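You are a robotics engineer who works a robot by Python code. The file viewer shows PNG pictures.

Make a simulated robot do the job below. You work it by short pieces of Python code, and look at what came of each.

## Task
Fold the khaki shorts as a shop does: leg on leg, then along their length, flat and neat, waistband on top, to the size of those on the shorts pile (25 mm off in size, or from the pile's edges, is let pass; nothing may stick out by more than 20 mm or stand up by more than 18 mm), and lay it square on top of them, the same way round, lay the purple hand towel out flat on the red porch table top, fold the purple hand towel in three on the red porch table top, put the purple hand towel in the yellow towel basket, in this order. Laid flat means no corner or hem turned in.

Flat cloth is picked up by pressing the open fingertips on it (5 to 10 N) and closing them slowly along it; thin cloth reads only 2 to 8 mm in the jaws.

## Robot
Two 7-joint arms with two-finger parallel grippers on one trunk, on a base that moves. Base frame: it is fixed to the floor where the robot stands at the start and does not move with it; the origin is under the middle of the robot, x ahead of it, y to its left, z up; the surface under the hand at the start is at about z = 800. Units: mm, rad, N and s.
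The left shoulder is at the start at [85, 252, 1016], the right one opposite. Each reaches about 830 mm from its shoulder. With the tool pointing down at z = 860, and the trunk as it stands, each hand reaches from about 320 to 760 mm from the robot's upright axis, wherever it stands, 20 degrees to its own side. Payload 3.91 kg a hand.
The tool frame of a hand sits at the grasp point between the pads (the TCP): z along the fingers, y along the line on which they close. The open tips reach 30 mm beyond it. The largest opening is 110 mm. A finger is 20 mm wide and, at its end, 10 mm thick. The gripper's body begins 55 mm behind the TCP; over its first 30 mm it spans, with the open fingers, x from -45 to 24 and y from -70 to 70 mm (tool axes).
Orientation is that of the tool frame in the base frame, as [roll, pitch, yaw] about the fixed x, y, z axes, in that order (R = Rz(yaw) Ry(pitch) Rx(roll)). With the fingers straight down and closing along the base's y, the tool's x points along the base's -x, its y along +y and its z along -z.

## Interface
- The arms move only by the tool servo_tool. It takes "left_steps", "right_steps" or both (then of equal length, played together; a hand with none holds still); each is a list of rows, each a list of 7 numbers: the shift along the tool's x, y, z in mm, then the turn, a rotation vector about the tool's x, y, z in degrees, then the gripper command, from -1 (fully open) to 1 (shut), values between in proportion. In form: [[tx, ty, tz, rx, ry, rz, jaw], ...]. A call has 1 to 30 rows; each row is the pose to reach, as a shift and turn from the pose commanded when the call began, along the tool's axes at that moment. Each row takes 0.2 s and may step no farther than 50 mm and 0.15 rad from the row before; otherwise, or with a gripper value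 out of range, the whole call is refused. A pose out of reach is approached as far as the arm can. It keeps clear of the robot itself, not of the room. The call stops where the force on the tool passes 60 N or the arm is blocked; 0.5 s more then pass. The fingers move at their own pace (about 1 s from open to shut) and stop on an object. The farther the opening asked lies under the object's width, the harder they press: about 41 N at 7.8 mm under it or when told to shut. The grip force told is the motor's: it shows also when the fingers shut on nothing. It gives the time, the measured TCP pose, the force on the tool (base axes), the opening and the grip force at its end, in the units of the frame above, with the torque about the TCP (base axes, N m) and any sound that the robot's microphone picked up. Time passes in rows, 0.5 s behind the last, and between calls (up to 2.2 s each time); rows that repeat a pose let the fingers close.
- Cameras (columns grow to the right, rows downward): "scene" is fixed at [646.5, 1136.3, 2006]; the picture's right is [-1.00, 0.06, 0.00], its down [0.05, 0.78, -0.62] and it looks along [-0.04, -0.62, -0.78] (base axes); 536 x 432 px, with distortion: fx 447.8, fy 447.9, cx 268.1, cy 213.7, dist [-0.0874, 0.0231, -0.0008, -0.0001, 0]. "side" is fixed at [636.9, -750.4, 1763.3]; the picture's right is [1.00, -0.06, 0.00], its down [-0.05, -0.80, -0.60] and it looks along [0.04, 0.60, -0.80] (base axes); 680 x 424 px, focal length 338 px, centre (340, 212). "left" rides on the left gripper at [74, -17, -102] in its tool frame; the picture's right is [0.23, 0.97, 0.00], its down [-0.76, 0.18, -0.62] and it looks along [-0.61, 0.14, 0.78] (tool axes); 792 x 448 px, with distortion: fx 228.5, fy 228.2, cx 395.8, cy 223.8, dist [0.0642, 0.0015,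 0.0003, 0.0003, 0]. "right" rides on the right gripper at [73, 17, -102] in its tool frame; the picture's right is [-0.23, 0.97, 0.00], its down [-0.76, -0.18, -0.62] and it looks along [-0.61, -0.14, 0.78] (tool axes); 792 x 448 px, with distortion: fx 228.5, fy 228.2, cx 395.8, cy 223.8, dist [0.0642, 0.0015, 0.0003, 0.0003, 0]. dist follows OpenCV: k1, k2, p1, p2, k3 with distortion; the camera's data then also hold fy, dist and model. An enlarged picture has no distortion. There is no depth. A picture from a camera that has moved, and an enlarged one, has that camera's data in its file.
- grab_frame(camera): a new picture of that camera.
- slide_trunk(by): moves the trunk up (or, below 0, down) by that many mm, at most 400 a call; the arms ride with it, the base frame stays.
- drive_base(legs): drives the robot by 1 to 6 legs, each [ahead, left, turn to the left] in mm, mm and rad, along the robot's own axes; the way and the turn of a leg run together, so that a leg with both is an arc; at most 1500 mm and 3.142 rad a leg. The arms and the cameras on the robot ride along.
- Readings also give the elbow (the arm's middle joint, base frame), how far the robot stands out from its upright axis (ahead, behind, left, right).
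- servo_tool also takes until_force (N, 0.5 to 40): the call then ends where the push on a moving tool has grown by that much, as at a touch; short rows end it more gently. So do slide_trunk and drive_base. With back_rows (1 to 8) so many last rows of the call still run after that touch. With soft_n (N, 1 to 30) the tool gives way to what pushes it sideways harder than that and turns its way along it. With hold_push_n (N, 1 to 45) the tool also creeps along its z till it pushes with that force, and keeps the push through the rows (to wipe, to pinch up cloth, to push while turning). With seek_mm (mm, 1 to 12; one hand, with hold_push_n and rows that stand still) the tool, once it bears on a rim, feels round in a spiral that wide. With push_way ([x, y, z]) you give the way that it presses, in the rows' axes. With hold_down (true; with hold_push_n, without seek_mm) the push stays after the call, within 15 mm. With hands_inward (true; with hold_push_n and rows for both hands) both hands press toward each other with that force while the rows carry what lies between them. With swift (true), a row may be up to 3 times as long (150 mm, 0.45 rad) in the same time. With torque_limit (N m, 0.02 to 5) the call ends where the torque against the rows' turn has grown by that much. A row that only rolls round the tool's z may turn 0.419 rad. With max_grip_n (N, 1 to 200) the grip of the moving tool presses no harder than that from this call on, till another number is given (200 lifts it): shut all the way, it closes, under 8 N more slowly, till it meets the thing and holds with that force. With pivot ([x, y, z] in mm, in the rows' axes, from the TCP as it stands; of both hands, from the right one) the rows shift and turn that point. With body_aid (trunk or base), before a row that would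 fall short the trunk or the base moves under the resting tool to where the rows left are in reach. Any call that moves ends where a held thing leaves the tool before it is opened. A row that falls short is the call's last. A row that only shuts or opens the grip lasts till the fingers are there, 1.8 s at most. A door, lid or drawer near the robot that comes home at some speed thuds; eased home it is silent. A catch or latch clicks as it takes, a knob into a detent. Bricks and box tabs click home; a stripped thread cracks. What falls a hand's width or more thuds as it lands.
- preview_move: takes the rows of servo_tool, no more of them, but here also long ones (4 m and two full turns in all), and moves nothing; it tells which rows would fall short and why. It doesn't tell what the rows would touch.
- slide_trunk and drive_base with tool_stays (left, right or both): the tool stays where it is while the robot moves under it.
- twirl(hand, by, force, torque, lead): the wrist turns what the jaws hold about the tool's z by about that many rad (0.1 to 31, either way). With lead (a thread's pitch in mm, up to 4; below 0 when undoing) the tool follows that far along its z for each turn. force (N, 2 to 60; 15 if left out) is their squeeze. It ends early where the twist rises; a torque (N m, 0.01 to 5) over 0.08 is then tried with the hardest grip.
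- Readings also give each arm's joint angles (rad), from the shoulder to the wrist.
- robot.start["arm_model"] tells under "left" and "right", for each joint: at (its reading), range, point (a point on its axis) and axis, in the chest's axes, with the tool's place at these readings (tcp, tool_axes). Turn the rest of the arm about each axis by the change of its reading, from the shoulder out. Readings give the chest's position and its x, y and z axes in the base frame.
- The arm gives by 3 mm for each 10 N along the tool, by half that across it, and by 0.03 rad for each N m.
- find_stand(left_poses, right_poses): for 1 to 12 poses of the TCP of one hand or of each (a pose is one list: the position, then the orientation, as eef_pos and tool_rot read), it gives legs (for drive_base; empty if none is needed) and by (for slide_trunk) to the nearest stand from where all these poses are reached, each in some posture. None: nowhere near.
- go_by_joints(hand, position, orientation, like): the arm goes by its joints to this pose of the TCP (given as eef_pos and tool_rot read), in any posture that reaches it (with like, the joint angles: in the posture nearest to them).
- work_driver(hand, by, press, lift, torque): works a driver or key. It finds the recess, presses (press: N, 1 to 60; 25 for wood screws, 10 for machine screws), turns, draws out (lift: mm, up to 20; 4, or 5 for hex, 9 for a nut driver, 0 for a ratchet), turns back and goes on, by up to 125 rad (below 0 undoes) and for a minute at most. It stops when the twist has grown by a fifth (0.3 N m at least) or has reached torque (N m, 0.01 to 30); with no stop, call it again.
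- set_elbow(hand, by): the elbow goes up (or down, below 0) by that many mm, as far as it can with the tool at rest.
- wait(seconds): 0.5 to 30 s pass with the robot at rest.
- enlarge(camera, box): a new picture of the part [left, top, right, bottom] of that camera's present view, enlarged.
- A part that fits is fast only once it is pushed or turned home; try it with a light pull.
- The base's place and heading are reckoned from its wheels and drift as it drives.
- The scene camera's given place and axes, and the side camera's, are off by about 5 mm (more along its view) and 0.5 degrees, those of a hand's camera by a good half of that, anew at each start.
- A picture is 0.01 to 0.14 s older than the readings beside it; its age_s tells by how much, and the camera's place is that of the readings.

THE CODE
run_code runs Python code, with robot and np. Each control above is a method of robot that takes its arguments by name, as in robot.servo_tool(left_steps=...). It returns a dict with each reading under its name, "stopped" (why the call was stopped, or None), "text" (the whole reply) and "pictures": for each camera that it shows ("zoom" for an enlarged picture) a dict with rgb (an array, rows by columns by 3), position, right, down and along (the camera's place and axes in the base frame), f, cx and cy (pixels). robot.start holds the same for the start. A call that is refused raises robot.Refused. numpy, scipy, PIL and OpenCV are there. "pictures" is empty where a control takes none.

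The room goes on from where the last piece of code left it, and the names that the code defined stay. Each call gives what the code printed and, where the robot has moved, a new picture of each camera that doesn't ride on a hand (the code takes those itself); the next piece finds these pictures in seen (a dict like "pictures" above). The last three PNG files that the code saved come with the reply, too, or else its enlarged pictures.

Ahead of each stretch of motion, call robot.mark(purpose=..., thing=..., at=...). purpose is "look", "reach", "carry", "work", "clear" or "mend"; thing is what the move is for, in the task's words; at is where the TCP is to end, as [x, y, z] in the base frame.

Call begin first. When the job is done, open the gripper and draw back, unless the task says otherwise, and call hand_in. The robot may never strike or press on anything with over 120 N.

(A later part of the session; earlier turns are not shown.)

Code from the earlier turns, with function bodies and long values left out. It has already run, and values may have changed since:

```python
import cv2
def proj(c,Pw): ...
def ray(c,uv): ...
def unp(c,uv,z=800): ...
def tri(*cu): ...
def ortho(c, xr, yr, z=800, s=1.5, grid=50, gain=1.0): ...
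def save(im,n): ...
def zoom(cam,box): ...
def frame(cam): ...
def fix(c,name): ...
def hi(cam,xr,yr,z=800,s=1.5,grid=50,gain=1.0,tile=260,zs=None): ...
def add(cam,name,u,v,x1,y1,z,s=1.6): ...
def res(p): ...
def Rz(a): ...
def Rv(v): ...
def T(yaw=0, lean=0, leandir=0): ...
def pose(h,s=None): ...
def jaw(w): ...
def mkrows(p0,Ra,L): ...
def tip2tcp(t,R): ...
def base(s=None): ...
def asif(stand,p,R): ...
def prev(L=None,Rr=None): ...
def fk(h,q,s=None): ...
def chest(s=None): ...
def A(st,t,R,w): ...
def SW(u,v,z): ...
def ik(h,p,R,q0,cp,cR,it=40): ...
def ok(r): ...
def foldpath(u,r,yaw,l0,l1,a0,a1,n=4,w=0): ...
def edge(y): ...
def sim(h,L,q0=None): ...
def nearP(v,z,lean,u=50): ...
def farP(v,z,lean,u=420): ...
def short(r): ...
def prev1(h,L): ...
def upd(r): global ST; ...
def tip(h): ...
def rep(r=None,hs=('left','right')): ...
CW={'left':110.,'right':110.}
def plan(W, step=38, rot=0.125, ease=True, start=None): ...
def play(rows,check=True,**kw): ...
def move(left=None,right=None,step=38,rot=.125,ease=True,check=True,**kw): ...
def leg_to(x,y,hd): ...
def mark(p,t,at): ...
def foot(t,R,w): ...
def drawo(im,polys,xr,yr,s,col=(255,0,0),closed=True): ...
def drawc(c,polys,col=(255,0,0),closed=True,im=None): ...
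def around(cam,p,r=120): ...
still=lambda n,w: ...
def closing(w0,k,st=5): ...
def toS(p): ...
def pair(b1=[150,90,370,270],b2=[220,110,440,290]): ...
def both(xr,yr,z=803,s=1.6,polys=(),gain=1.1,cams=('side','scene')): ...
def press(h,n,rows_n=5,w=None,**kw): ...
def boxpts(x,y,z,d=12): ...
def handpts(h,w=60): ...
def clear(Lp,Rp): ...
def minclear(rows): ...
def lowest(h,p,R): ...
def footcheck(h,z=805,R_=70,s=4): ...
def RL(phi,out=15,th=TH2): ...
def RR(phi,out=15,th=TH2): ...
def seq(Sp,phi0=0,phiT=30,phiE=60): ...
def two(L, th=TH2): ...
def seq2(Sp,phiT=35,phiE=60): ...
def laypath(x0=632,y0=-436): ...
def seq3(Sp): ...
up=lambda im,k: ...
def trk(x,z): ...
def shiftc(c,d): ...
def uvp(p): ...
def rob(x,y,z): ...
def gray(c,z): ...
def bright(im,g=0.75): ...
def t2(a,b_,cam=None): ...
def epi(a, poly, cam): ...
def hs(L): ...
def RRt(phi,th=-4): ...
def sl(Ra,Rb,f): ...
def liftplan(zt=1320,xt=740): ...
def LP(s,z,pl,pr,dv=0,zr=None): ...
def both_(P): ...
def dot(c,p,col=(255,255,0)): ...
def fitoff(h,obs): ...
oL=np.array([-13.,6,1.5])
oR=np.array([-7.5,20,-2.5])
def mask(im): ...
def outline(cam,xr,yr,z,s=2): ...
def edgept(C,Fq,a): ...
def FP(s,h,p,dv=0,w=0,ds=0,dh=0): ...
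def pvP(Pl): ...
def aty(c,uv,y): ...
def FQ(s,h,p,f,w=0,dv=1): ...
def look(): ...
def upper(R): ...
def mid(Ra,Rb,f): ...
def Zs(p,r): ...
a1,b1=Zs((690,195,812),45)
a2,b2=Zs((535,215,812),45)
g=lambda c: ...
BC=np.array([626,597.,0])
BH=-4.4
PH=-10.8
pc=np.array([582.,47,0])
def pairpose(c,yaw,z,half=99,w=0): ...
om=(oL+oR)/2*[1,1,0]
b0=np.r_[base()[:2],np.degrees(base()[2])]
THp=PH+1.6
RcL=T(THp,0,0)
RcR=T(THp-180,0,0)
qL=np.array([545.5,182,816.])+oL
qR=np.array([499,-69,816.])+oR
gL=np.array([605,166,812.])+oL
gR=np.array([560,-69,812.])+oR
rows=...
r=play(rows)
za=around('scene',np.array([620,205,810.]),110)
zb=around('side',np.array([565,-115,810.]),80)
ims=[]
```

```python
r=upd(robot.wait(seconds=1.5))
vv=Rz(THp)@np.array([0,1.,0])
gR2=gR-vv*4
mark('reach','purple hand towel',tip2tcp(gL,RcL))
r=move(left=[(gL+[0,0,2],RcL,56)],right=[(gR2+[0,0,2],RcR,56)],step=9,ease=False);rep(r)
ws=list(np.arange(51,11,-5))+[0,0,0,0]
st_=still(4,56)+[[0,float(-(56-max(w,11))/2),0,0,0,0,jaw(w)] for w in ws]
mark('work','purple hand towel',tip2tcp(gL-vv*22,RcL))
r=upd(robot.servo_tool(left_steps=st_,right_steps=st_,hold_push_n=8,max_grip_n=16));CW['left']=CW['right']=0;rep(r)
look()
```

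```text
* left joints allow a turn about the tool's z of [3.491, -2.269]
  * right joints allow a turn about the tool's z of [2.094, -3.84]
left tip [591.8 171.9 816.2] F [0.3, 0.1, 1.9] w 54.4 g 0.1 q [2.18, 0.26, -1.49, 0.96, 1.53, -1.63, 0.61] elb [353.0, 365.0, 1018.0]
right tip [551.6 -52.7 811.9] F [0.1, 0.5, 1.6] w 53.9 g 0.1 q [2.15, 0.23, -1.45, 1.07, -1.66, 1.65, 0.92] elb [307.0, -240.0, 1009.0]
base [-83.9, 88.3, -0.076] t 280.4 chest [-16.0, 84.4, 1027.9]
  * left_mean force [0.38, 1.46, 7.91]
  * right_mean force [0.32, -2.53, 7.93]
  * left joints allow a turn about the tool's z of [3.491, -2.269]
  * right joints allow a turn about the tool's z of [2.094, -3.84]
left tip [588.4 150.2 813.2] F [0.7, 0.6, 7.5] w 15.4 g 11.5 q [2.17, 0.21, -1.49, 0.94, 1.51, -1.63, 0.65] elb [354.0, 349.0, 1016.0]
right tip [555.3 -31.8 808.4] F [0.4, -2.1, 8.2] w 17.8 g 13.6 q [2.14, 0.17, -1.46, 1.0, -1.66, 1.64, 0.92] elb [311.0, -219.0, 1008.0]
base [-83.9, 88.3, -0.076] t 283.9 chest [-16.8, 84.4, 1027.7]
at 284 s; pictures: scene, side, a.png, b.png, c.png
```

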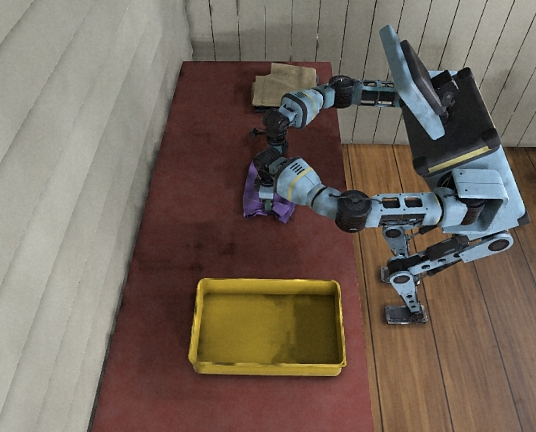

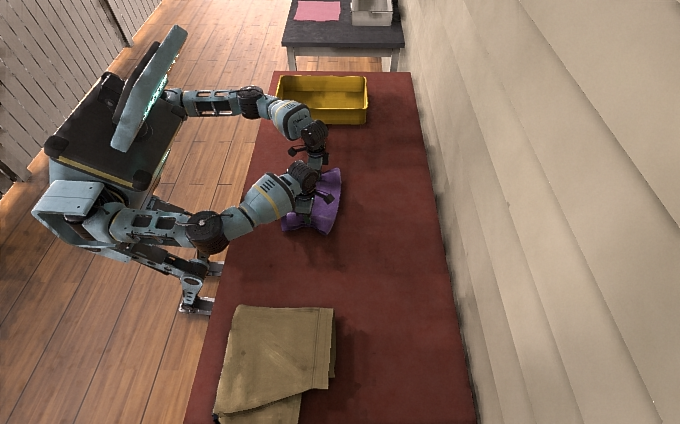

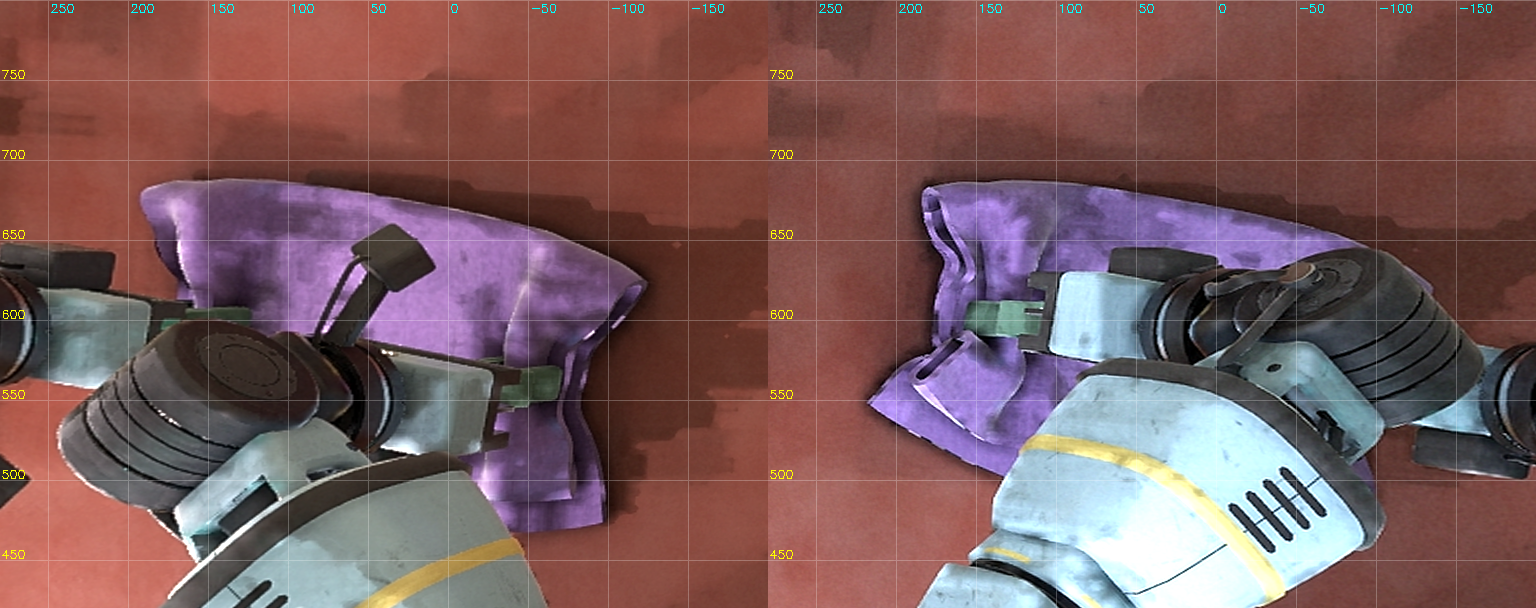

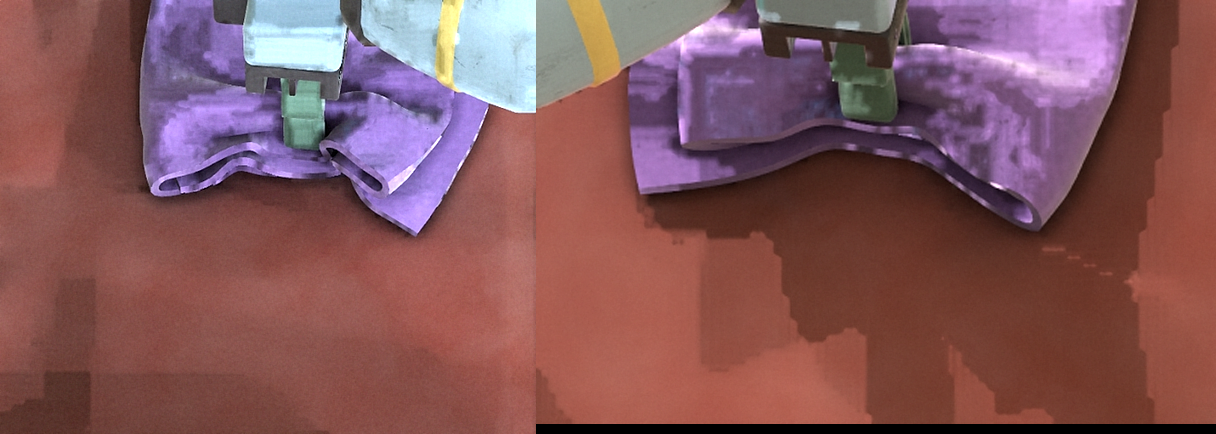

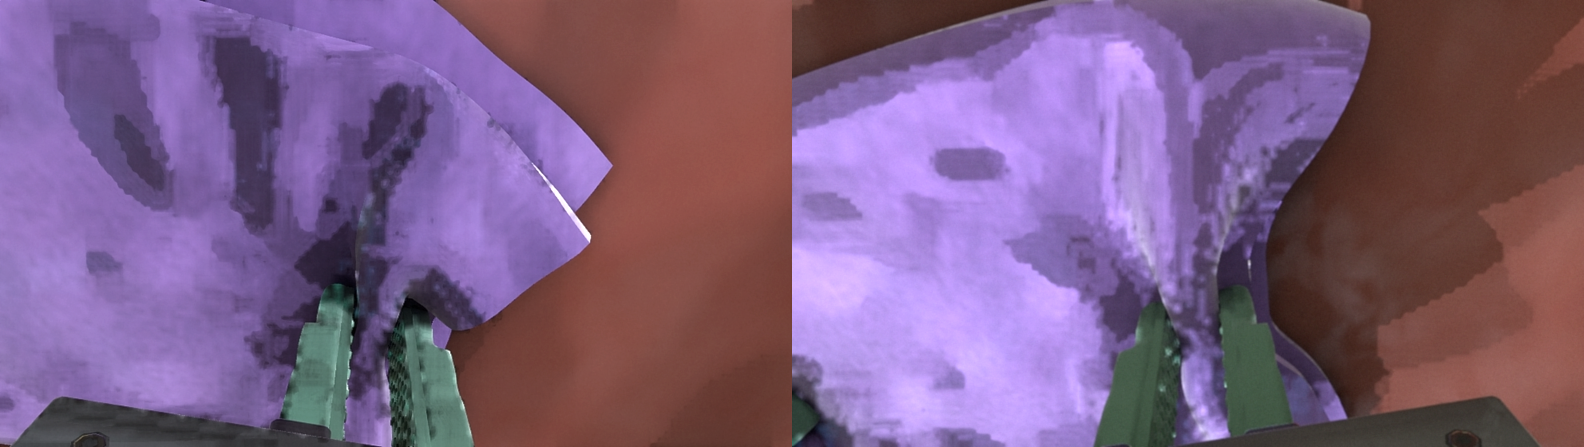

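```python
tl1,tr1=tip('left'),tip('right')
rows=plan(dict(left=[(tl1+[0,0,25]+vv*.7,RcL,0),(tl1+[-12,25,150]+vv*1.5,RcL,0)],right=[(tr1+[0,0,25]-vv*.7,RcR,0),(tr1+[-12,25,150]-vv*1.5,RcR,0)]),step=20)
mark('carry','purple hand towel',rows['left'][-1][0])
r=play(rows,max_grip_n=22);rep(r)
tL,tR=tip('left')-oL,tip('right')-oR
za=around('scene',tL+[0,0,-25],130);zb=around('side',tR+[0,0,-25],110)
save(hs([g(za),g(zb)]),'b.png')
save(np.vstack([frame('left')['rgb'],frame('right')['rgb']]),'c.png')
```

```text
* left joints allow a turn about the tool's z of [3.491, -2.443]
  * right joints allow a turn about the tool's z of [2.094, -3.84]
left tip [578.  176.4 958.4] F [-0.2, -0.5, -0.2] w 13.8 g 18.6 q [2.38, 0.23, -1.39, 0.89, 1.59, -1.87, 0.6] elb [345.0, 357.0, 1089.0]
right tip [544.   -7.6 953.4] F [0.1, 0.5, -0.8] w 15.6 g 19.6 q [2.37, 0.06, -1.37, 0.86, -1.56, 1.86, 0.9] elb [307.0, -184.0, 1088.0]
base [-83.9, 88.3, -0.076] t 286.4 chest [-16.1, 84.3, 1029.7]
at 287 s; pictures: scene, side, b.png, c.png
```

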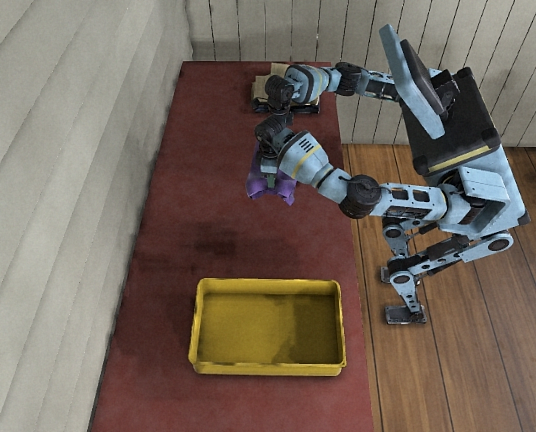

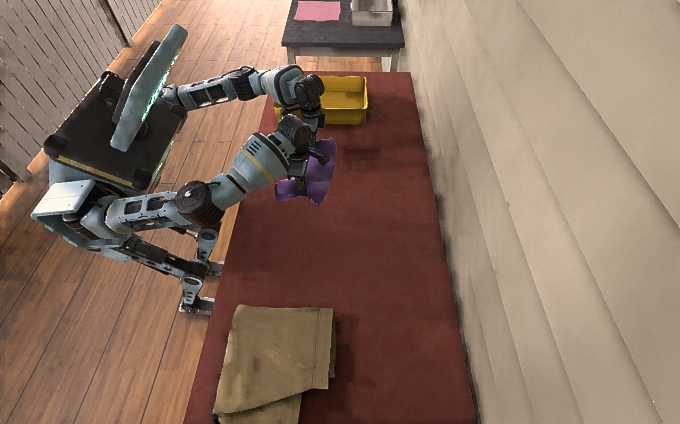

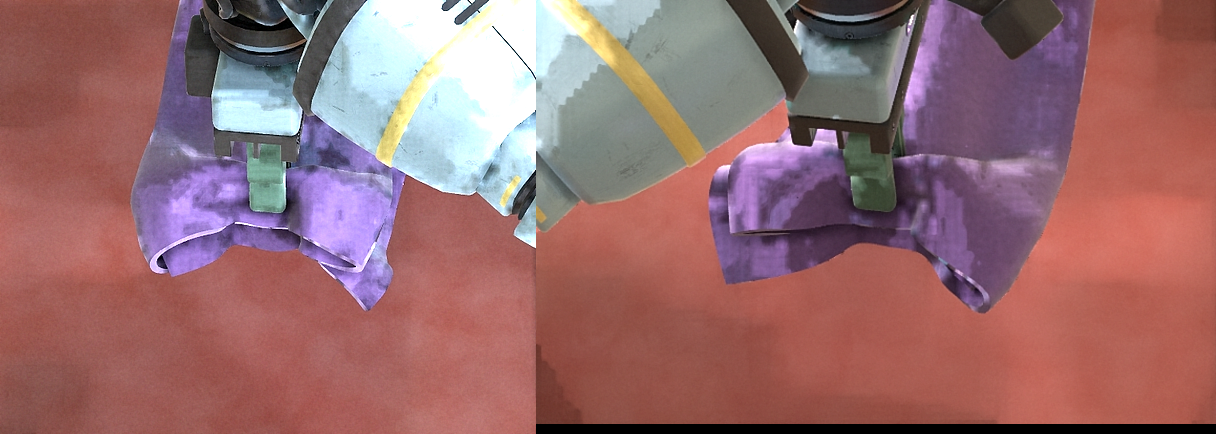

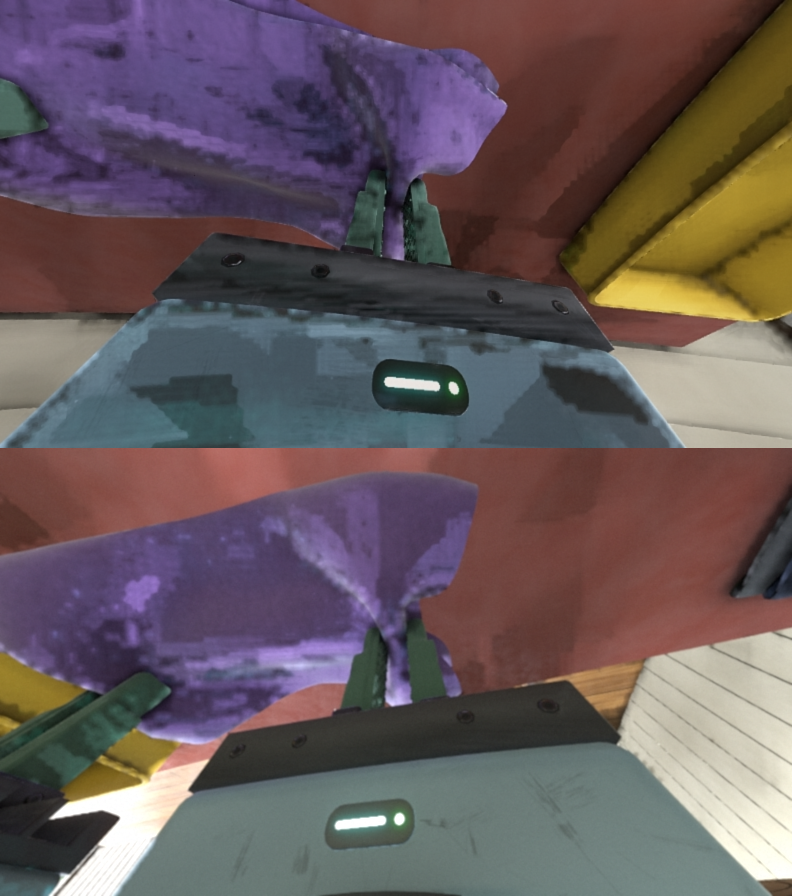

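```python
pm=(tL+tR)/2-[0,0,30]
za=around('scene',pm,190);zb=around('side',pm,170)
save(hs([up(g(za),1.35),up(g(zb),1.35)]) if False else hs([cv2.resize(g(za),None,fx=1.35,fy=1.35),cv2.resize(g(zb),None,fx=1.35,fy=1.35)]),'a.png')
zl=zoom('left',[100,0,540,250]);zr=zoom('right',[0,0,500,300])
save(hs([g(zl),np.clip(zr['rgb']*1.6,0,255).astype(np.uint8)]),'b.png')
print(tL,tR)
```

```text
[591.04417684 170.3775994  956.90041305] [551.5443279  -27.6234274  955.90041305]
at 287 s; pictures: a.png, b.png
```

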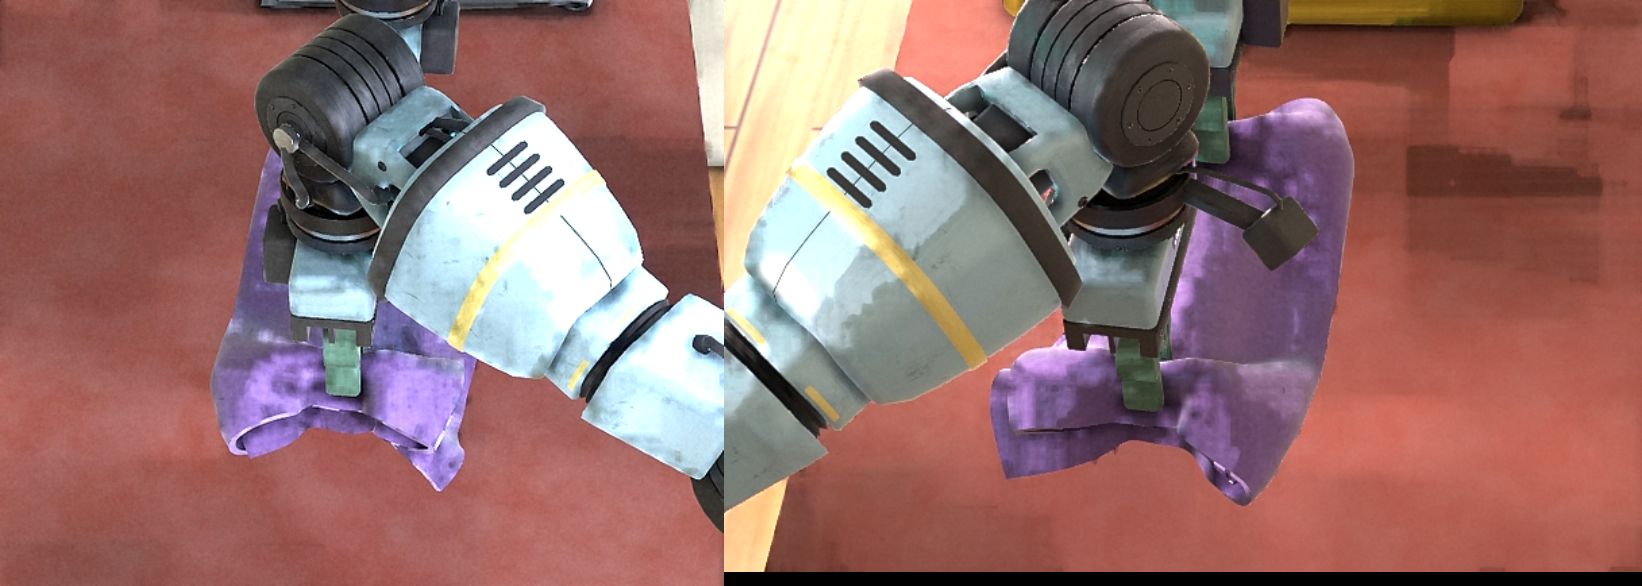

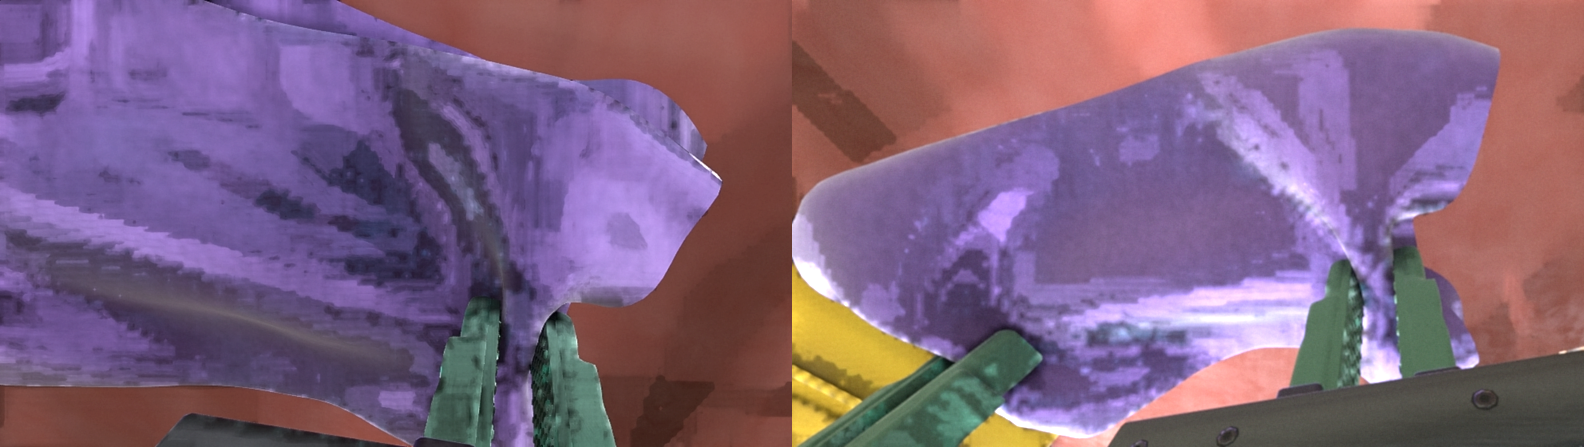

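```python
def sh(c,o):
    c=dict(c);c['position']=np.array(c['position'])-o;return c
k=1/1.35
print('hinge R',tri((zb,(524*k,505*k)),(sh(zr,oR),(706,48))))
print('top NL',tri((za,(437*k,447*k)),(sh(zl,oL),(722,180))))
print('bot NL',tri((za,(440*k,491*k)),(sh(zl,oL),(700,150))))
print('hinge L',tri((za,(232*k,452*k)),(sh(zr,oR),(5,215))))
for z in(900,915,930): print(z,'hinge mid',unp(zb,(616*k,280*k),z).round(),'botNR',unp(zb,(283*k,478*k),z).round(),'botNL',unp(za,(440*k,491*k),z).round(),'bot mid (left cam)',unp(sh(zl,oL),(360,10),z).round())
d=ray(sh(zr,oR),(300,100));
for t in(120,135,150,165): p=sh(zr,oR)['position']+d*t;print(p.round(),(proj(zb,p)*1.35+[724,0]).round())
```

```text
hinge R (array([604.89887655, -95.58046595, 931.51117955]), [0.2, 0.2])
top NL (array([539.54305   , 226.02066365, 951.93654868]), [1.0, 1.0])
bot NL (array([536.94265437, 230.65609814, 915.99826529]), [0.8, 0.8])
hinge L (array([663.1414741 , 204.27908993, 931.25627873]), [1.4, 1.4])
900 hinge mid [663. 100. 900.] botNR [469. -43. 900.] botNL [534. 218. 900.] bot mid (left cam) [507. 112. 900.]
915 hinge mid [663.  85. 915.] botNR [472. -56. 915.] botNL [536. 230. 915.] bot mid (left cam) [508. 117. 915.]
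930 hinge mid [662.  71. 930.] botNR [475. -68. 930.] botNL [538. 242. 930.] bot mid (left cam) [509. 121. 930.]
[638.   9. 989.] [1299.  287.]
[640.  17. 977.] [1302.  292.]
[642.  25. 965.] [1306.  297.]
[644.  33. 952.] [1309.  301.]
at 287 s; pictures: none, as the robot has not moved
```

```python
tl2,tr2=tip('left'),tip('right');c2=(tl2+tr2)/2
# true pair direction and the told one
yt=np.degrees(np.arctan2(*(tL-tR)[[1,0]]))-90;print('true pair yaw',yt)
b0=np.r_[base()[:2],np.degrees(base()[2])]
dl,dr=tl2-c2,tr2-c2
def PP(c,a,z): 
    Q=Rz(a);return (np.r_[c[:2],z]+Q@dl,Q@RcL,0),(np.r_[c[:2],z]+Q@dr,Q@RcR,0)
turn=BH+90-PH;print('turn',turn)
BCt=BC+np.array([-10,13,0])
for st in[(85,572,14.6),(75,535,19),(70,510,22)]:
    st=np.array(st,float);db=st[2]-b0[2]
    cn=Rz(-db)@(BCt-np.r_[st[:2],0])+np.r_[b0[:2],0];an=turn-db
    Pl=[PP(c2+(cn-c2)*f,an*f,c2[2]+18*min(1,2*f)) for f in(.25,.5,.75,1)]
    rows=plan(both_(Pl),step=30,rot=.11)
    a={h+'_steps':mkrows(*pose(h),Lq) for h,Lq in rows.items()}
    pv=robot.preview_move(**a)
    lo=PP(cn,an,817);op=[(lo[0][0]+lo[0][1][:,1]*22,lo[0][1],56),(lo[1][0]+lo[1][1][:,1]*22,lo[1][1],56)]
    Pz=Pl+[lo,op]
    print(st,cn.round(),round(an,1),len(rows['left']),pv['text'][:200],minclear(rows),'|',pvP(Pz)['text'][:200])
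    for h,i in(('left',0),('right',1)):
        print('   ',h,[s_[1].tolist() for s_ in sim(h,[(tip2tcp(*p[i][:2]),p[i][1],0) for p in Pz])[-3:]])
```

```text
true pair yaw -11.282006436037918
turn 96.39999999999999
[ 85.  572.   14.6] [431. -48.   0.] 77.4 15 every row is in reach 48 | every row is in reach
    left [[2.46, 0.02, -1.35, 1.51, 1.85, -1.8, 2.83], [2.22, 0.05, -1.56, 1.67, 1.62, -1.58, 2.88], [2.23, 0.08, -1.56, 1.76, 1.62, -1.58, 2.95]]
    right [[2.37, 0.32, -1.33, 1.16, -1.52, 1.92, -0.4], [2.12, 0.39, -1.42, 1.32, -1.66, 1.68, -0.35], [2.13, 0.36, -1.42, 1.21, -1.66, 1.67, -0.43]]
[ 75. 535.  19.] [443. -57.   0.] 73.0 14 every row is in reach 48 | every row is in reach
    left [[2.45, 0.01, -1.35, 1.46, 1.82, -1.82, 2.7], [2.21, 0.05, -1.55, 1.61, 1.61, -1.6, 2.76], [2.21, 0.08, -1.54, 1.71, 1.61, -1.59, 2.82]]
    right [[2.37, 0.33, -1.34, 1.12, -1.53, 1.91, -0.37], [2.12, 0.41, -1.42, 1.28, -1.66, 1.68, -0.32], [2.13, 0.37, -1.43, 1.17, -1.66, 1.67, -0.41]]
[ 70. 510.  22.] [450. -64.   0.] 70.0 14 every row is in reach 48 | every row is in reach
    left [[2.44, -0.01, -1.35, 1.41, 1.81, -1.82, 2.62], [2.21, 0.04, -1.54, 1.57, 1.6, -1.6, 2.67], [2.21, 0.07, -1.54, 1.67, 1.6, -1.6, 2.74]]
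    right [[2.37, 0.34, -1.34, 1.09, -1.54, 1.91, -0.36], [2.12, 0.42, -1.42, 1.26, -1.66, 1.67, -0.3], [2.13, 0.39, -1.43, 1.15, -1.66, 1.67, -0.39]]
at 287 s; pictures: scene, side
```

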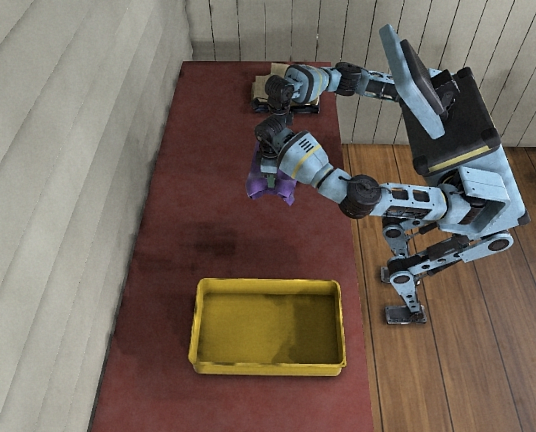

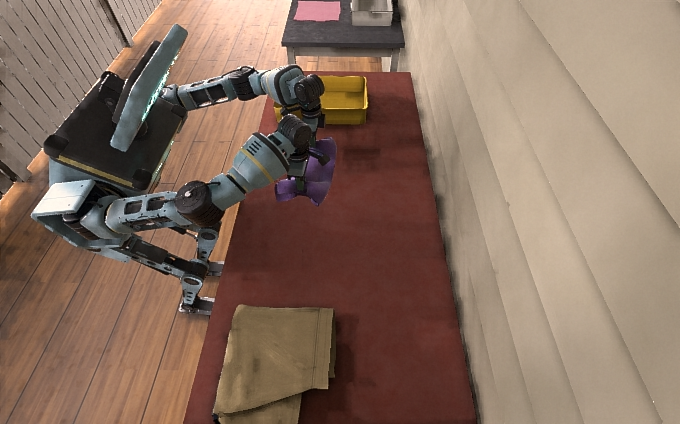

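```python
st=np.array((75,535,19.));db=st[2]-b0[2]
dd=(oR-oL)*[1,1,0]*.75
def PP(c,a,z):
    Q=Rz(a);return (np.r_[c[:2],z]+Q@(dl+dd/2)-dd/2,Q@RcL,0),(np.r_[c[:2],z]+Q@(dr-dd/2)+dd/2,Q@RcR,0)
cn=Rz(-db)@(BCt-np.r_[st[:2],0])+np.r_[b0[:2],0];an=turn-db
Pl=[PP(c2+(cn-c2)*f,an*f,c2[2]+18*min(1,2*f)) for f in np.linspace(0,1,9)[1:]]
rows=plan(both_(Pl),step=30,rot=.105);print(minclear(rows))
mark('carry','purple hand towel',rows['left'][-1][0])
r=play(rows);rep(r)
if not r.get('stopped'):
    leg=leg_to(*st);print(leg)
    mark('carry','purple hand towel',Rz(db)@(pose('left')[0]-np.r_[b0[:2],0])+np.r_[st[:2],0])
    r=upd(robot.drive_base(legs=[leg]));rep(r)
tL,tR=tip('left')-oL,tip('right')-oR;pm=(tL+tR)/2-[0,0,50]
za=around('scene',pm,230);zb=around('side',pm,170)
save(hs([cv2.resize(g(za),None,fx=1.35,fy=1.35),cv2.resize(g(zb),None,fx=1.35,fy=1.35)]),'a.png')
save(np.vstack([frame('left')['rgb'],frame('right')['rgb']]),'c.png')
```

```text
48
  * left joints allow a turn about the tool's z of [5.76, -0.524]
  * right joints allow a turn about the tool's z of [3.491, -2.443]
left tip [354.  -16.9 977.2] F [0.4, -0.5, -0.2] w 10.7 g 19.3 q [2.6, 0.02, -1.52, 1.46, 1.99, -1.67, 2.67] elb [321.0, 288.0, 1154.0]
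right tip [531.9 -98.7 971.7] F [-0.2, 0.3, -0.7] w 14.2 g 19.2 q [2.46, 0.32, -1.5, 1.07, -1.41, 1.83, -0.41] elb [287.0, -268.0, 1106.0]
base [-83.9, 88.3, -0.076] t 289.9 chest [-15.6, 84.3, 1027.4]
[216.03221247392585, 425.7447346448909, 0.40761255787892264]
left tip [515.6 599.6 977.2] F [0.4, -0.2, 0.0] w 10.3 g 19.1 q [2.6, 0.02, -1.52, 1.46, 1.99, -1.67, 2.67] elb [367.0, 868.0, 1154.0]
right tip [712.1 594.1 971.7] F [-0.4, 0.2, -0.7] w 13.3 g 19.4 q [2.46, 0.32, -1.5, 1.06, -1.41, 1.83, -0.41] elb [553.0, 344.0, 1107.0]
base [73.4, 523.5, 0.32] t 294.4 chest [136.6, 548.8, 1027.3]
at 295 s; pictures: scene, side, a.png, c.png
```

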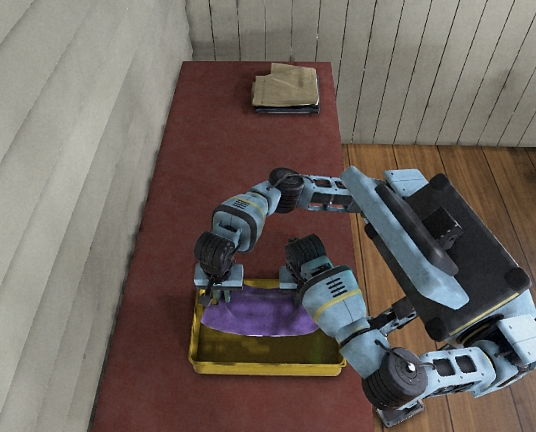

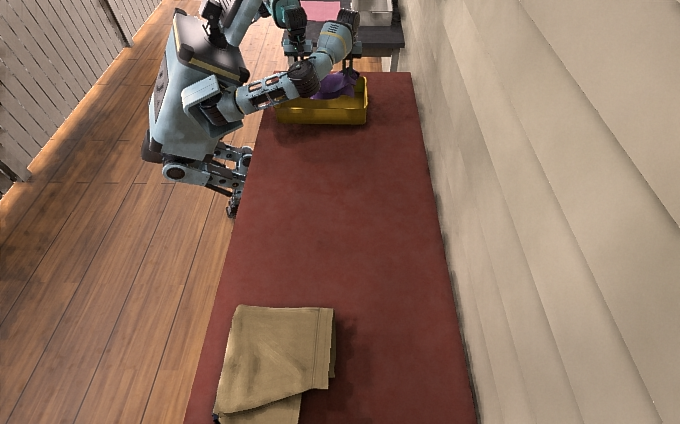

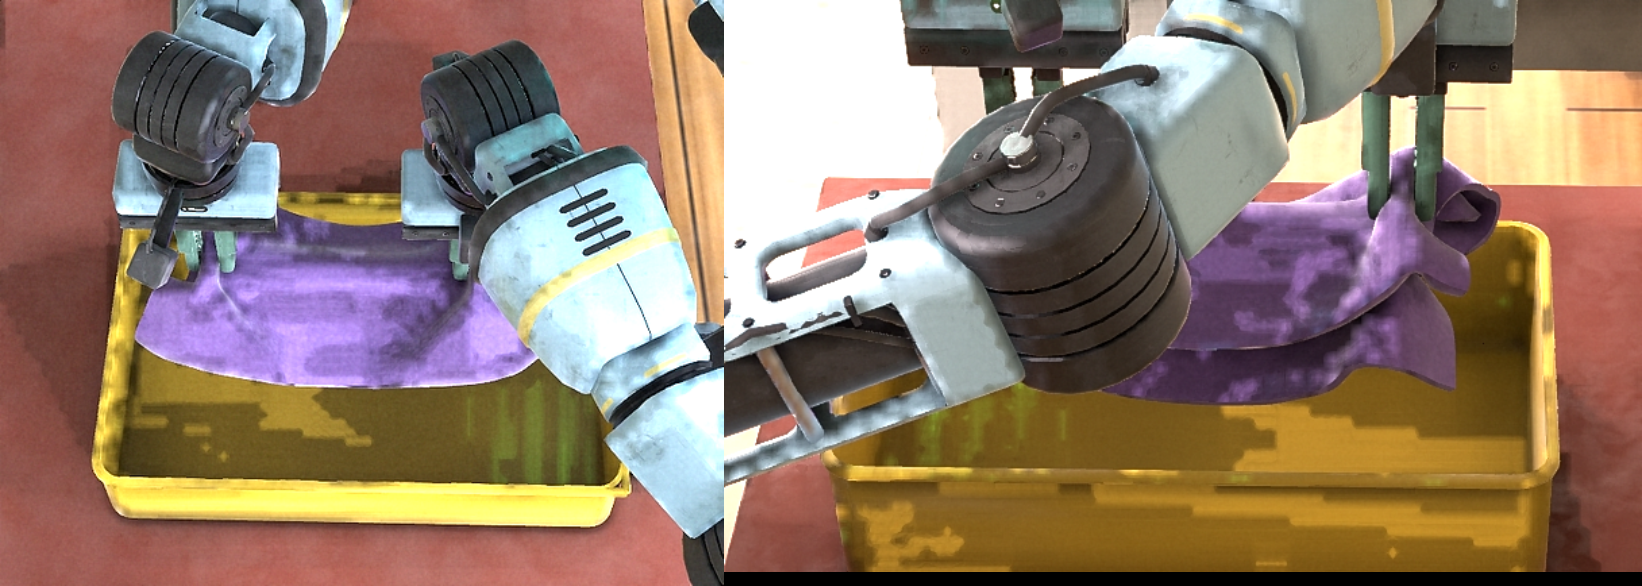

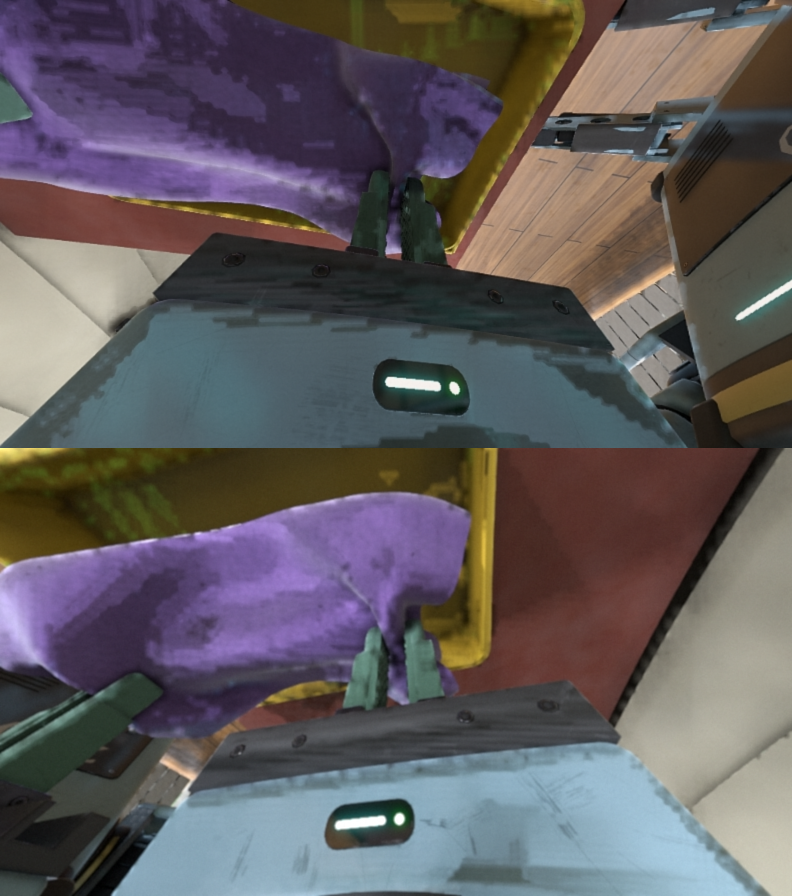

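```python
rim=np.array([[417,489,882],[435,740,882],[838,708,882],[821,457,882.]])
xr,yr,s=(380,880),(420,790),1.8
ims=[drawo(hi(h,xr,yr,z=882+(1.5 if h=='left' else -2.5),s=s,gain=1.5),[rim]+foot(tip(h),pose(h)[1],12),xr,yr,s) for h in('left','right')]
save(hs(ims),'a.png')
zb=around('side',np.array([620,560,920.]),130);za=around('scene',np.array([640,600,960.]),150)
save(hs([np.clip(zb['rgb']*1.6,0,255).astype(np.uint8),g(za)]),'b.png')
save(np.clip(zoom('left',[330,40,600,280])['rgb']*1.8,0,255).astype(np.uint8),'c.png')
```

```text
at 295 s; pictures: a.png, b.png, c.png
```

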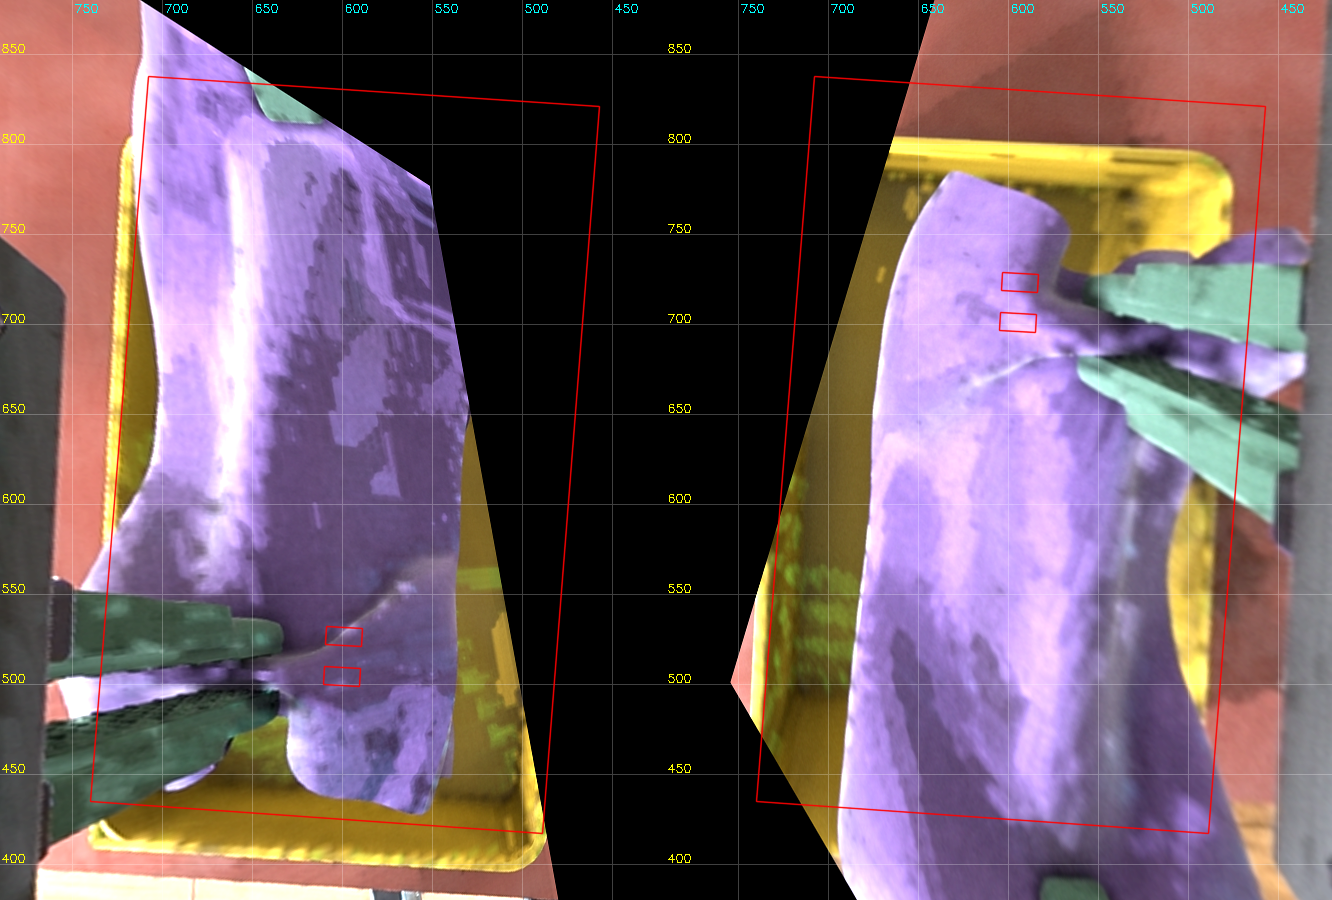

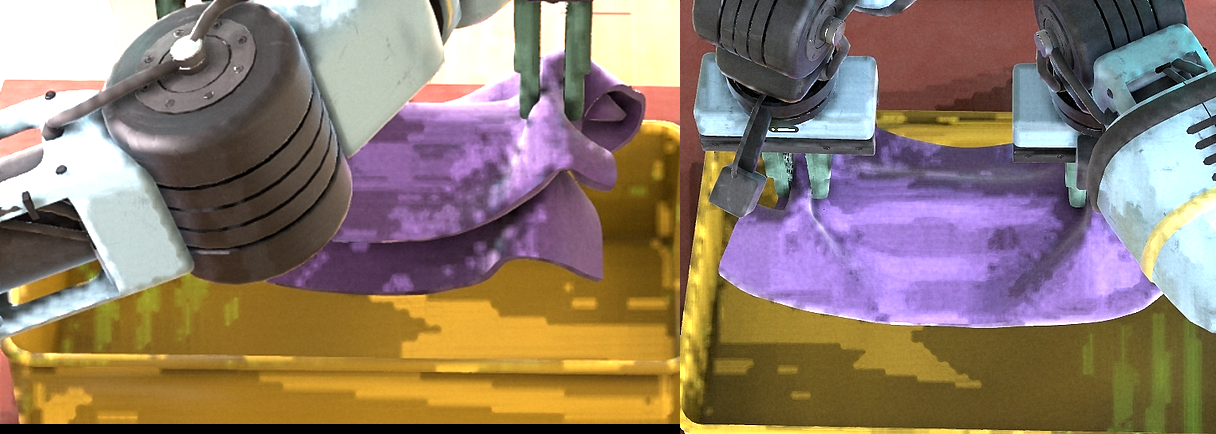

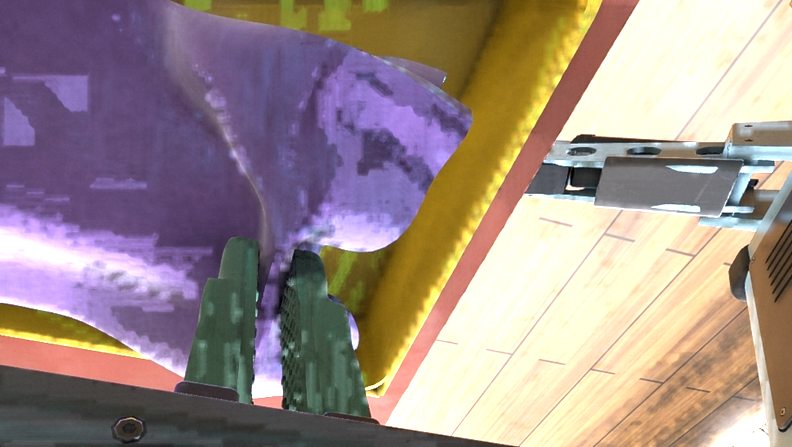

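```python
oL=np.array([-23.,5,1.5]);oR=np.array([-29.,17,-2.5])
tl3,tr3=tip('left'),tip('right');Rl3,Rr3=pose('left')[1],pose('right')[1]
bv=Rz(-2.6)@np.array([0,1.,0]);D=np.array([-14,11,0.])
def BP(dy,z): return (np.r_[(tl3+D+bv*dy)[:2],z+1.5],Rl3,0),(np.r_[(tr3+D+bv*dy)[:2],z-2.5],Rr3,0)
rows=plan(both_([BP(-24,925),BP(-26,890),BP(-14,873),BP(0,860),BP(5,845),BP(3,826)]),step=17)
mark('carry','purple hand towel',rows['left'][-1][0])
r=play(rows);rep(r)
def lookb():
    za=around('scene',np.array([630,600,815.]),200)
    save(cv2.resize(g(za),None,fx=2,fy=2,interpolation=cv2.INTER_CUBIC),'a.png')
    save(np.clip(np.vstack([frame('left')['rgb'],frame('right')['rgb']])*1.5,0,255).astype(np.uint8),'c.png')
lookb()
```

```text
* left joints allow a turn about the tool's z of [5.76, -0.175]
  * right joints allow a turn about the tool's z of [3.316, -2.618]
left tip [502.1 614.3 827.2] F [0.2, 0.0, 1.2] w 10.3 g 19.2 q [2.39, 0.09, -1.7, 1.7, 1.77, -1.43, 2.78] elb [382.0, 897.0, 1084.0]
right tip [698.1 608.7 824.3] F [-0.6, -0.2, 1.5] w 13.3 g 19.8 q [2.22, 0.37, -1.56, 1.27, -1.53, 1.6, -0.29] elb [566.0, 329.0, 1032.0]
base [73.5, 523.8, 0.32] t 297.8 chest [136.3, 549.1, 1028.2]
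at 298 s; pictures: scene, side, a.png, c.png
```

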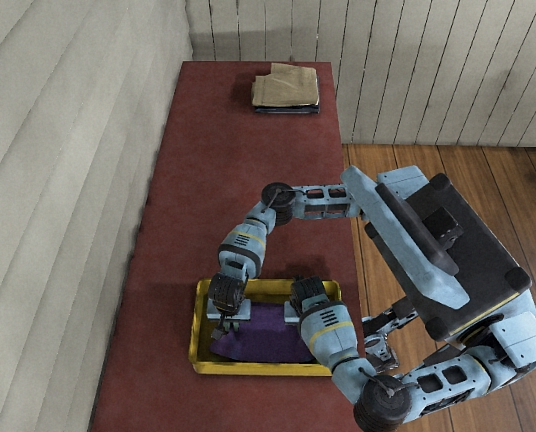

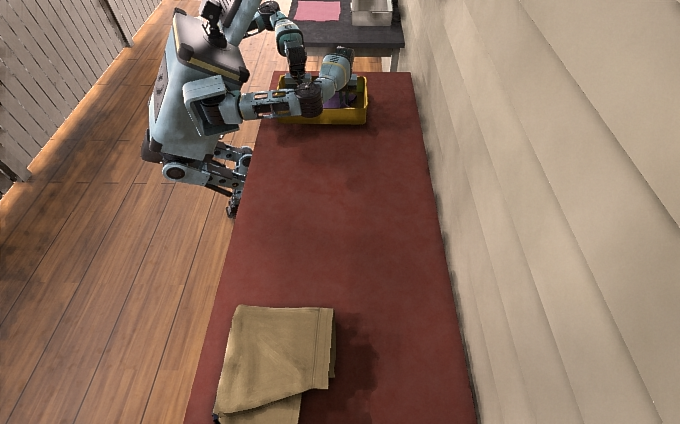

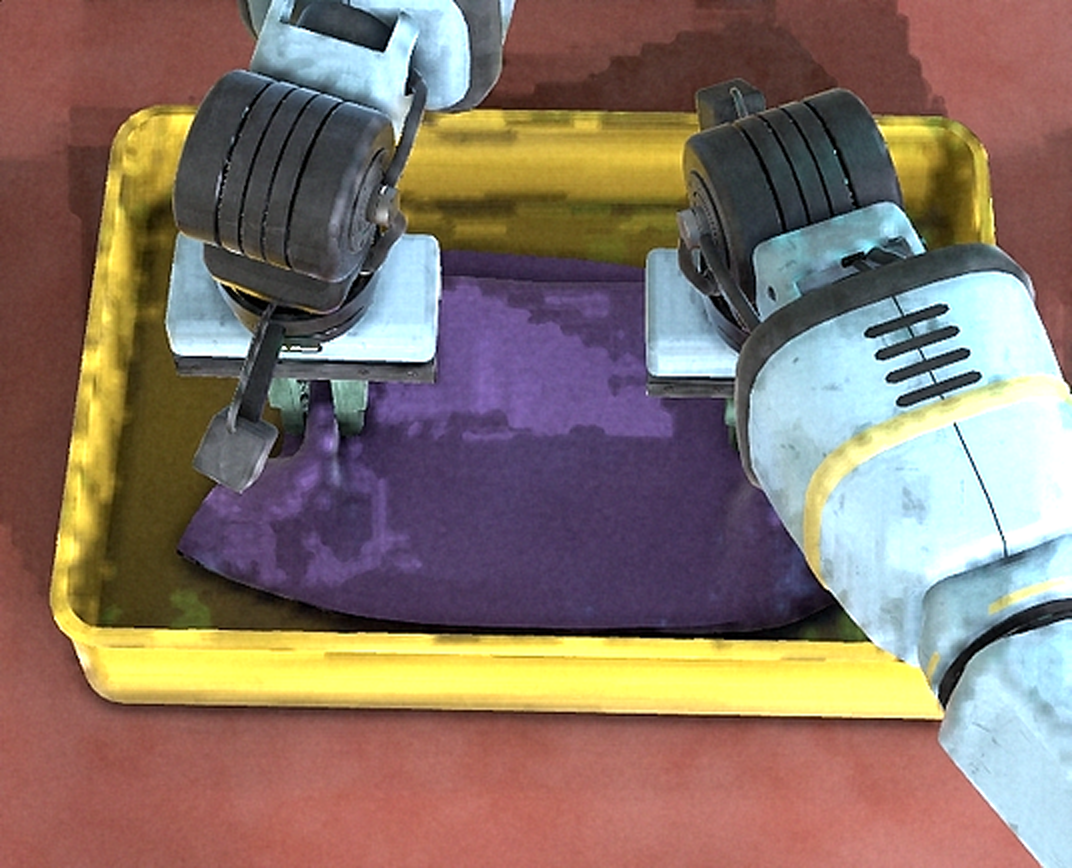

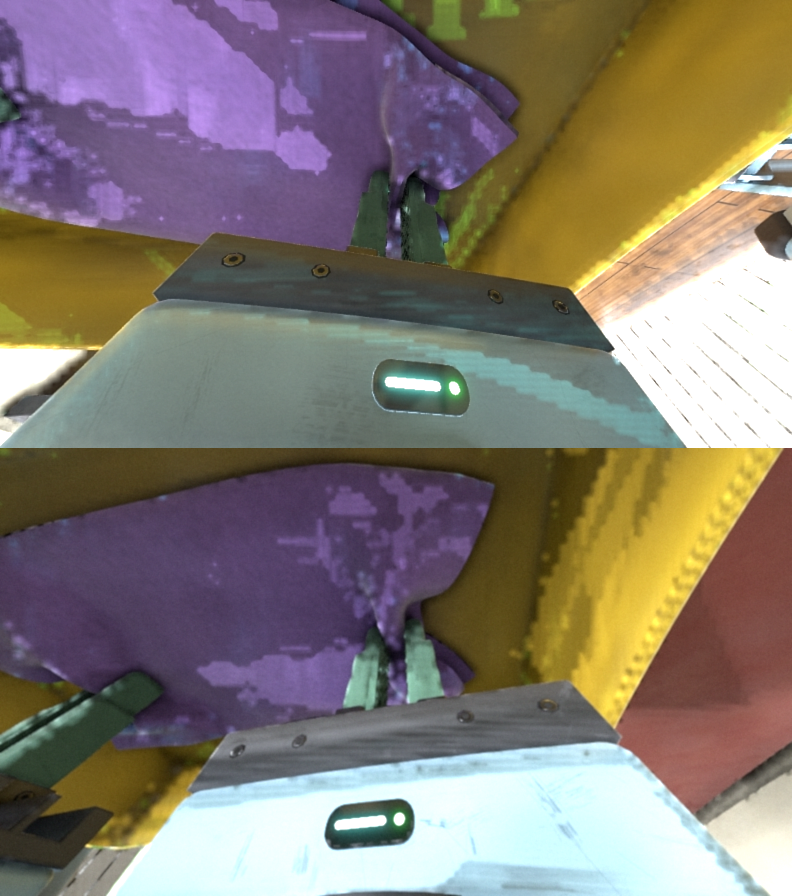

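```python
ws=[19,25,31,37,43,49,55,55]
sL=[[0,0,0,0,0,0,1]]*5+[[0,(w-11)/2,0,0,0,0,jaw(w)] for w in ws]
sR=[[0,0,0,0,0,0,1]]*5+[[0,(w-13)/2,0,0,0,0,jaw(w)] for w in ws]
mark('clear','purple hand towel',pose('left')[0]+Rl3[:,1]*22-[0,0,8])
r=upd(robot.servo_tool(left_steps=sL,right_steps=sR,hold_push_n=6));CW['left']=CW['right']=55;rep(r)
lookb()
```

```text
* left joints allow a turn about the tool's z of [5.76, -0.175]
  * right joints allow a turn about the tool's z of [3.316, -2.618]
left tip [480.  615.1 819.5] F [1.7, -0.5, 3.2] w 54.7 g 0.0 q [2.39, 0.11, -1.71, 1.8, 1.74, -1.41, 2.85] elb [380.0, 905.0, 1082.0]
right tip [717.3 607.9 813.6] F [-2.7, 0.1, 2.8] w 52.9 g 1.7 q [2.21, 0.34, -1.57, 1.17, -1.55, 1.59, -0.36] elb [565.0, 339.0, 1026.0]
base [73.4, 523.8, 0.32] t 300.9 chest [135.9, 549.1, 1028.3]
at 301 s; pictures: scene, side, a.png, c.png
```

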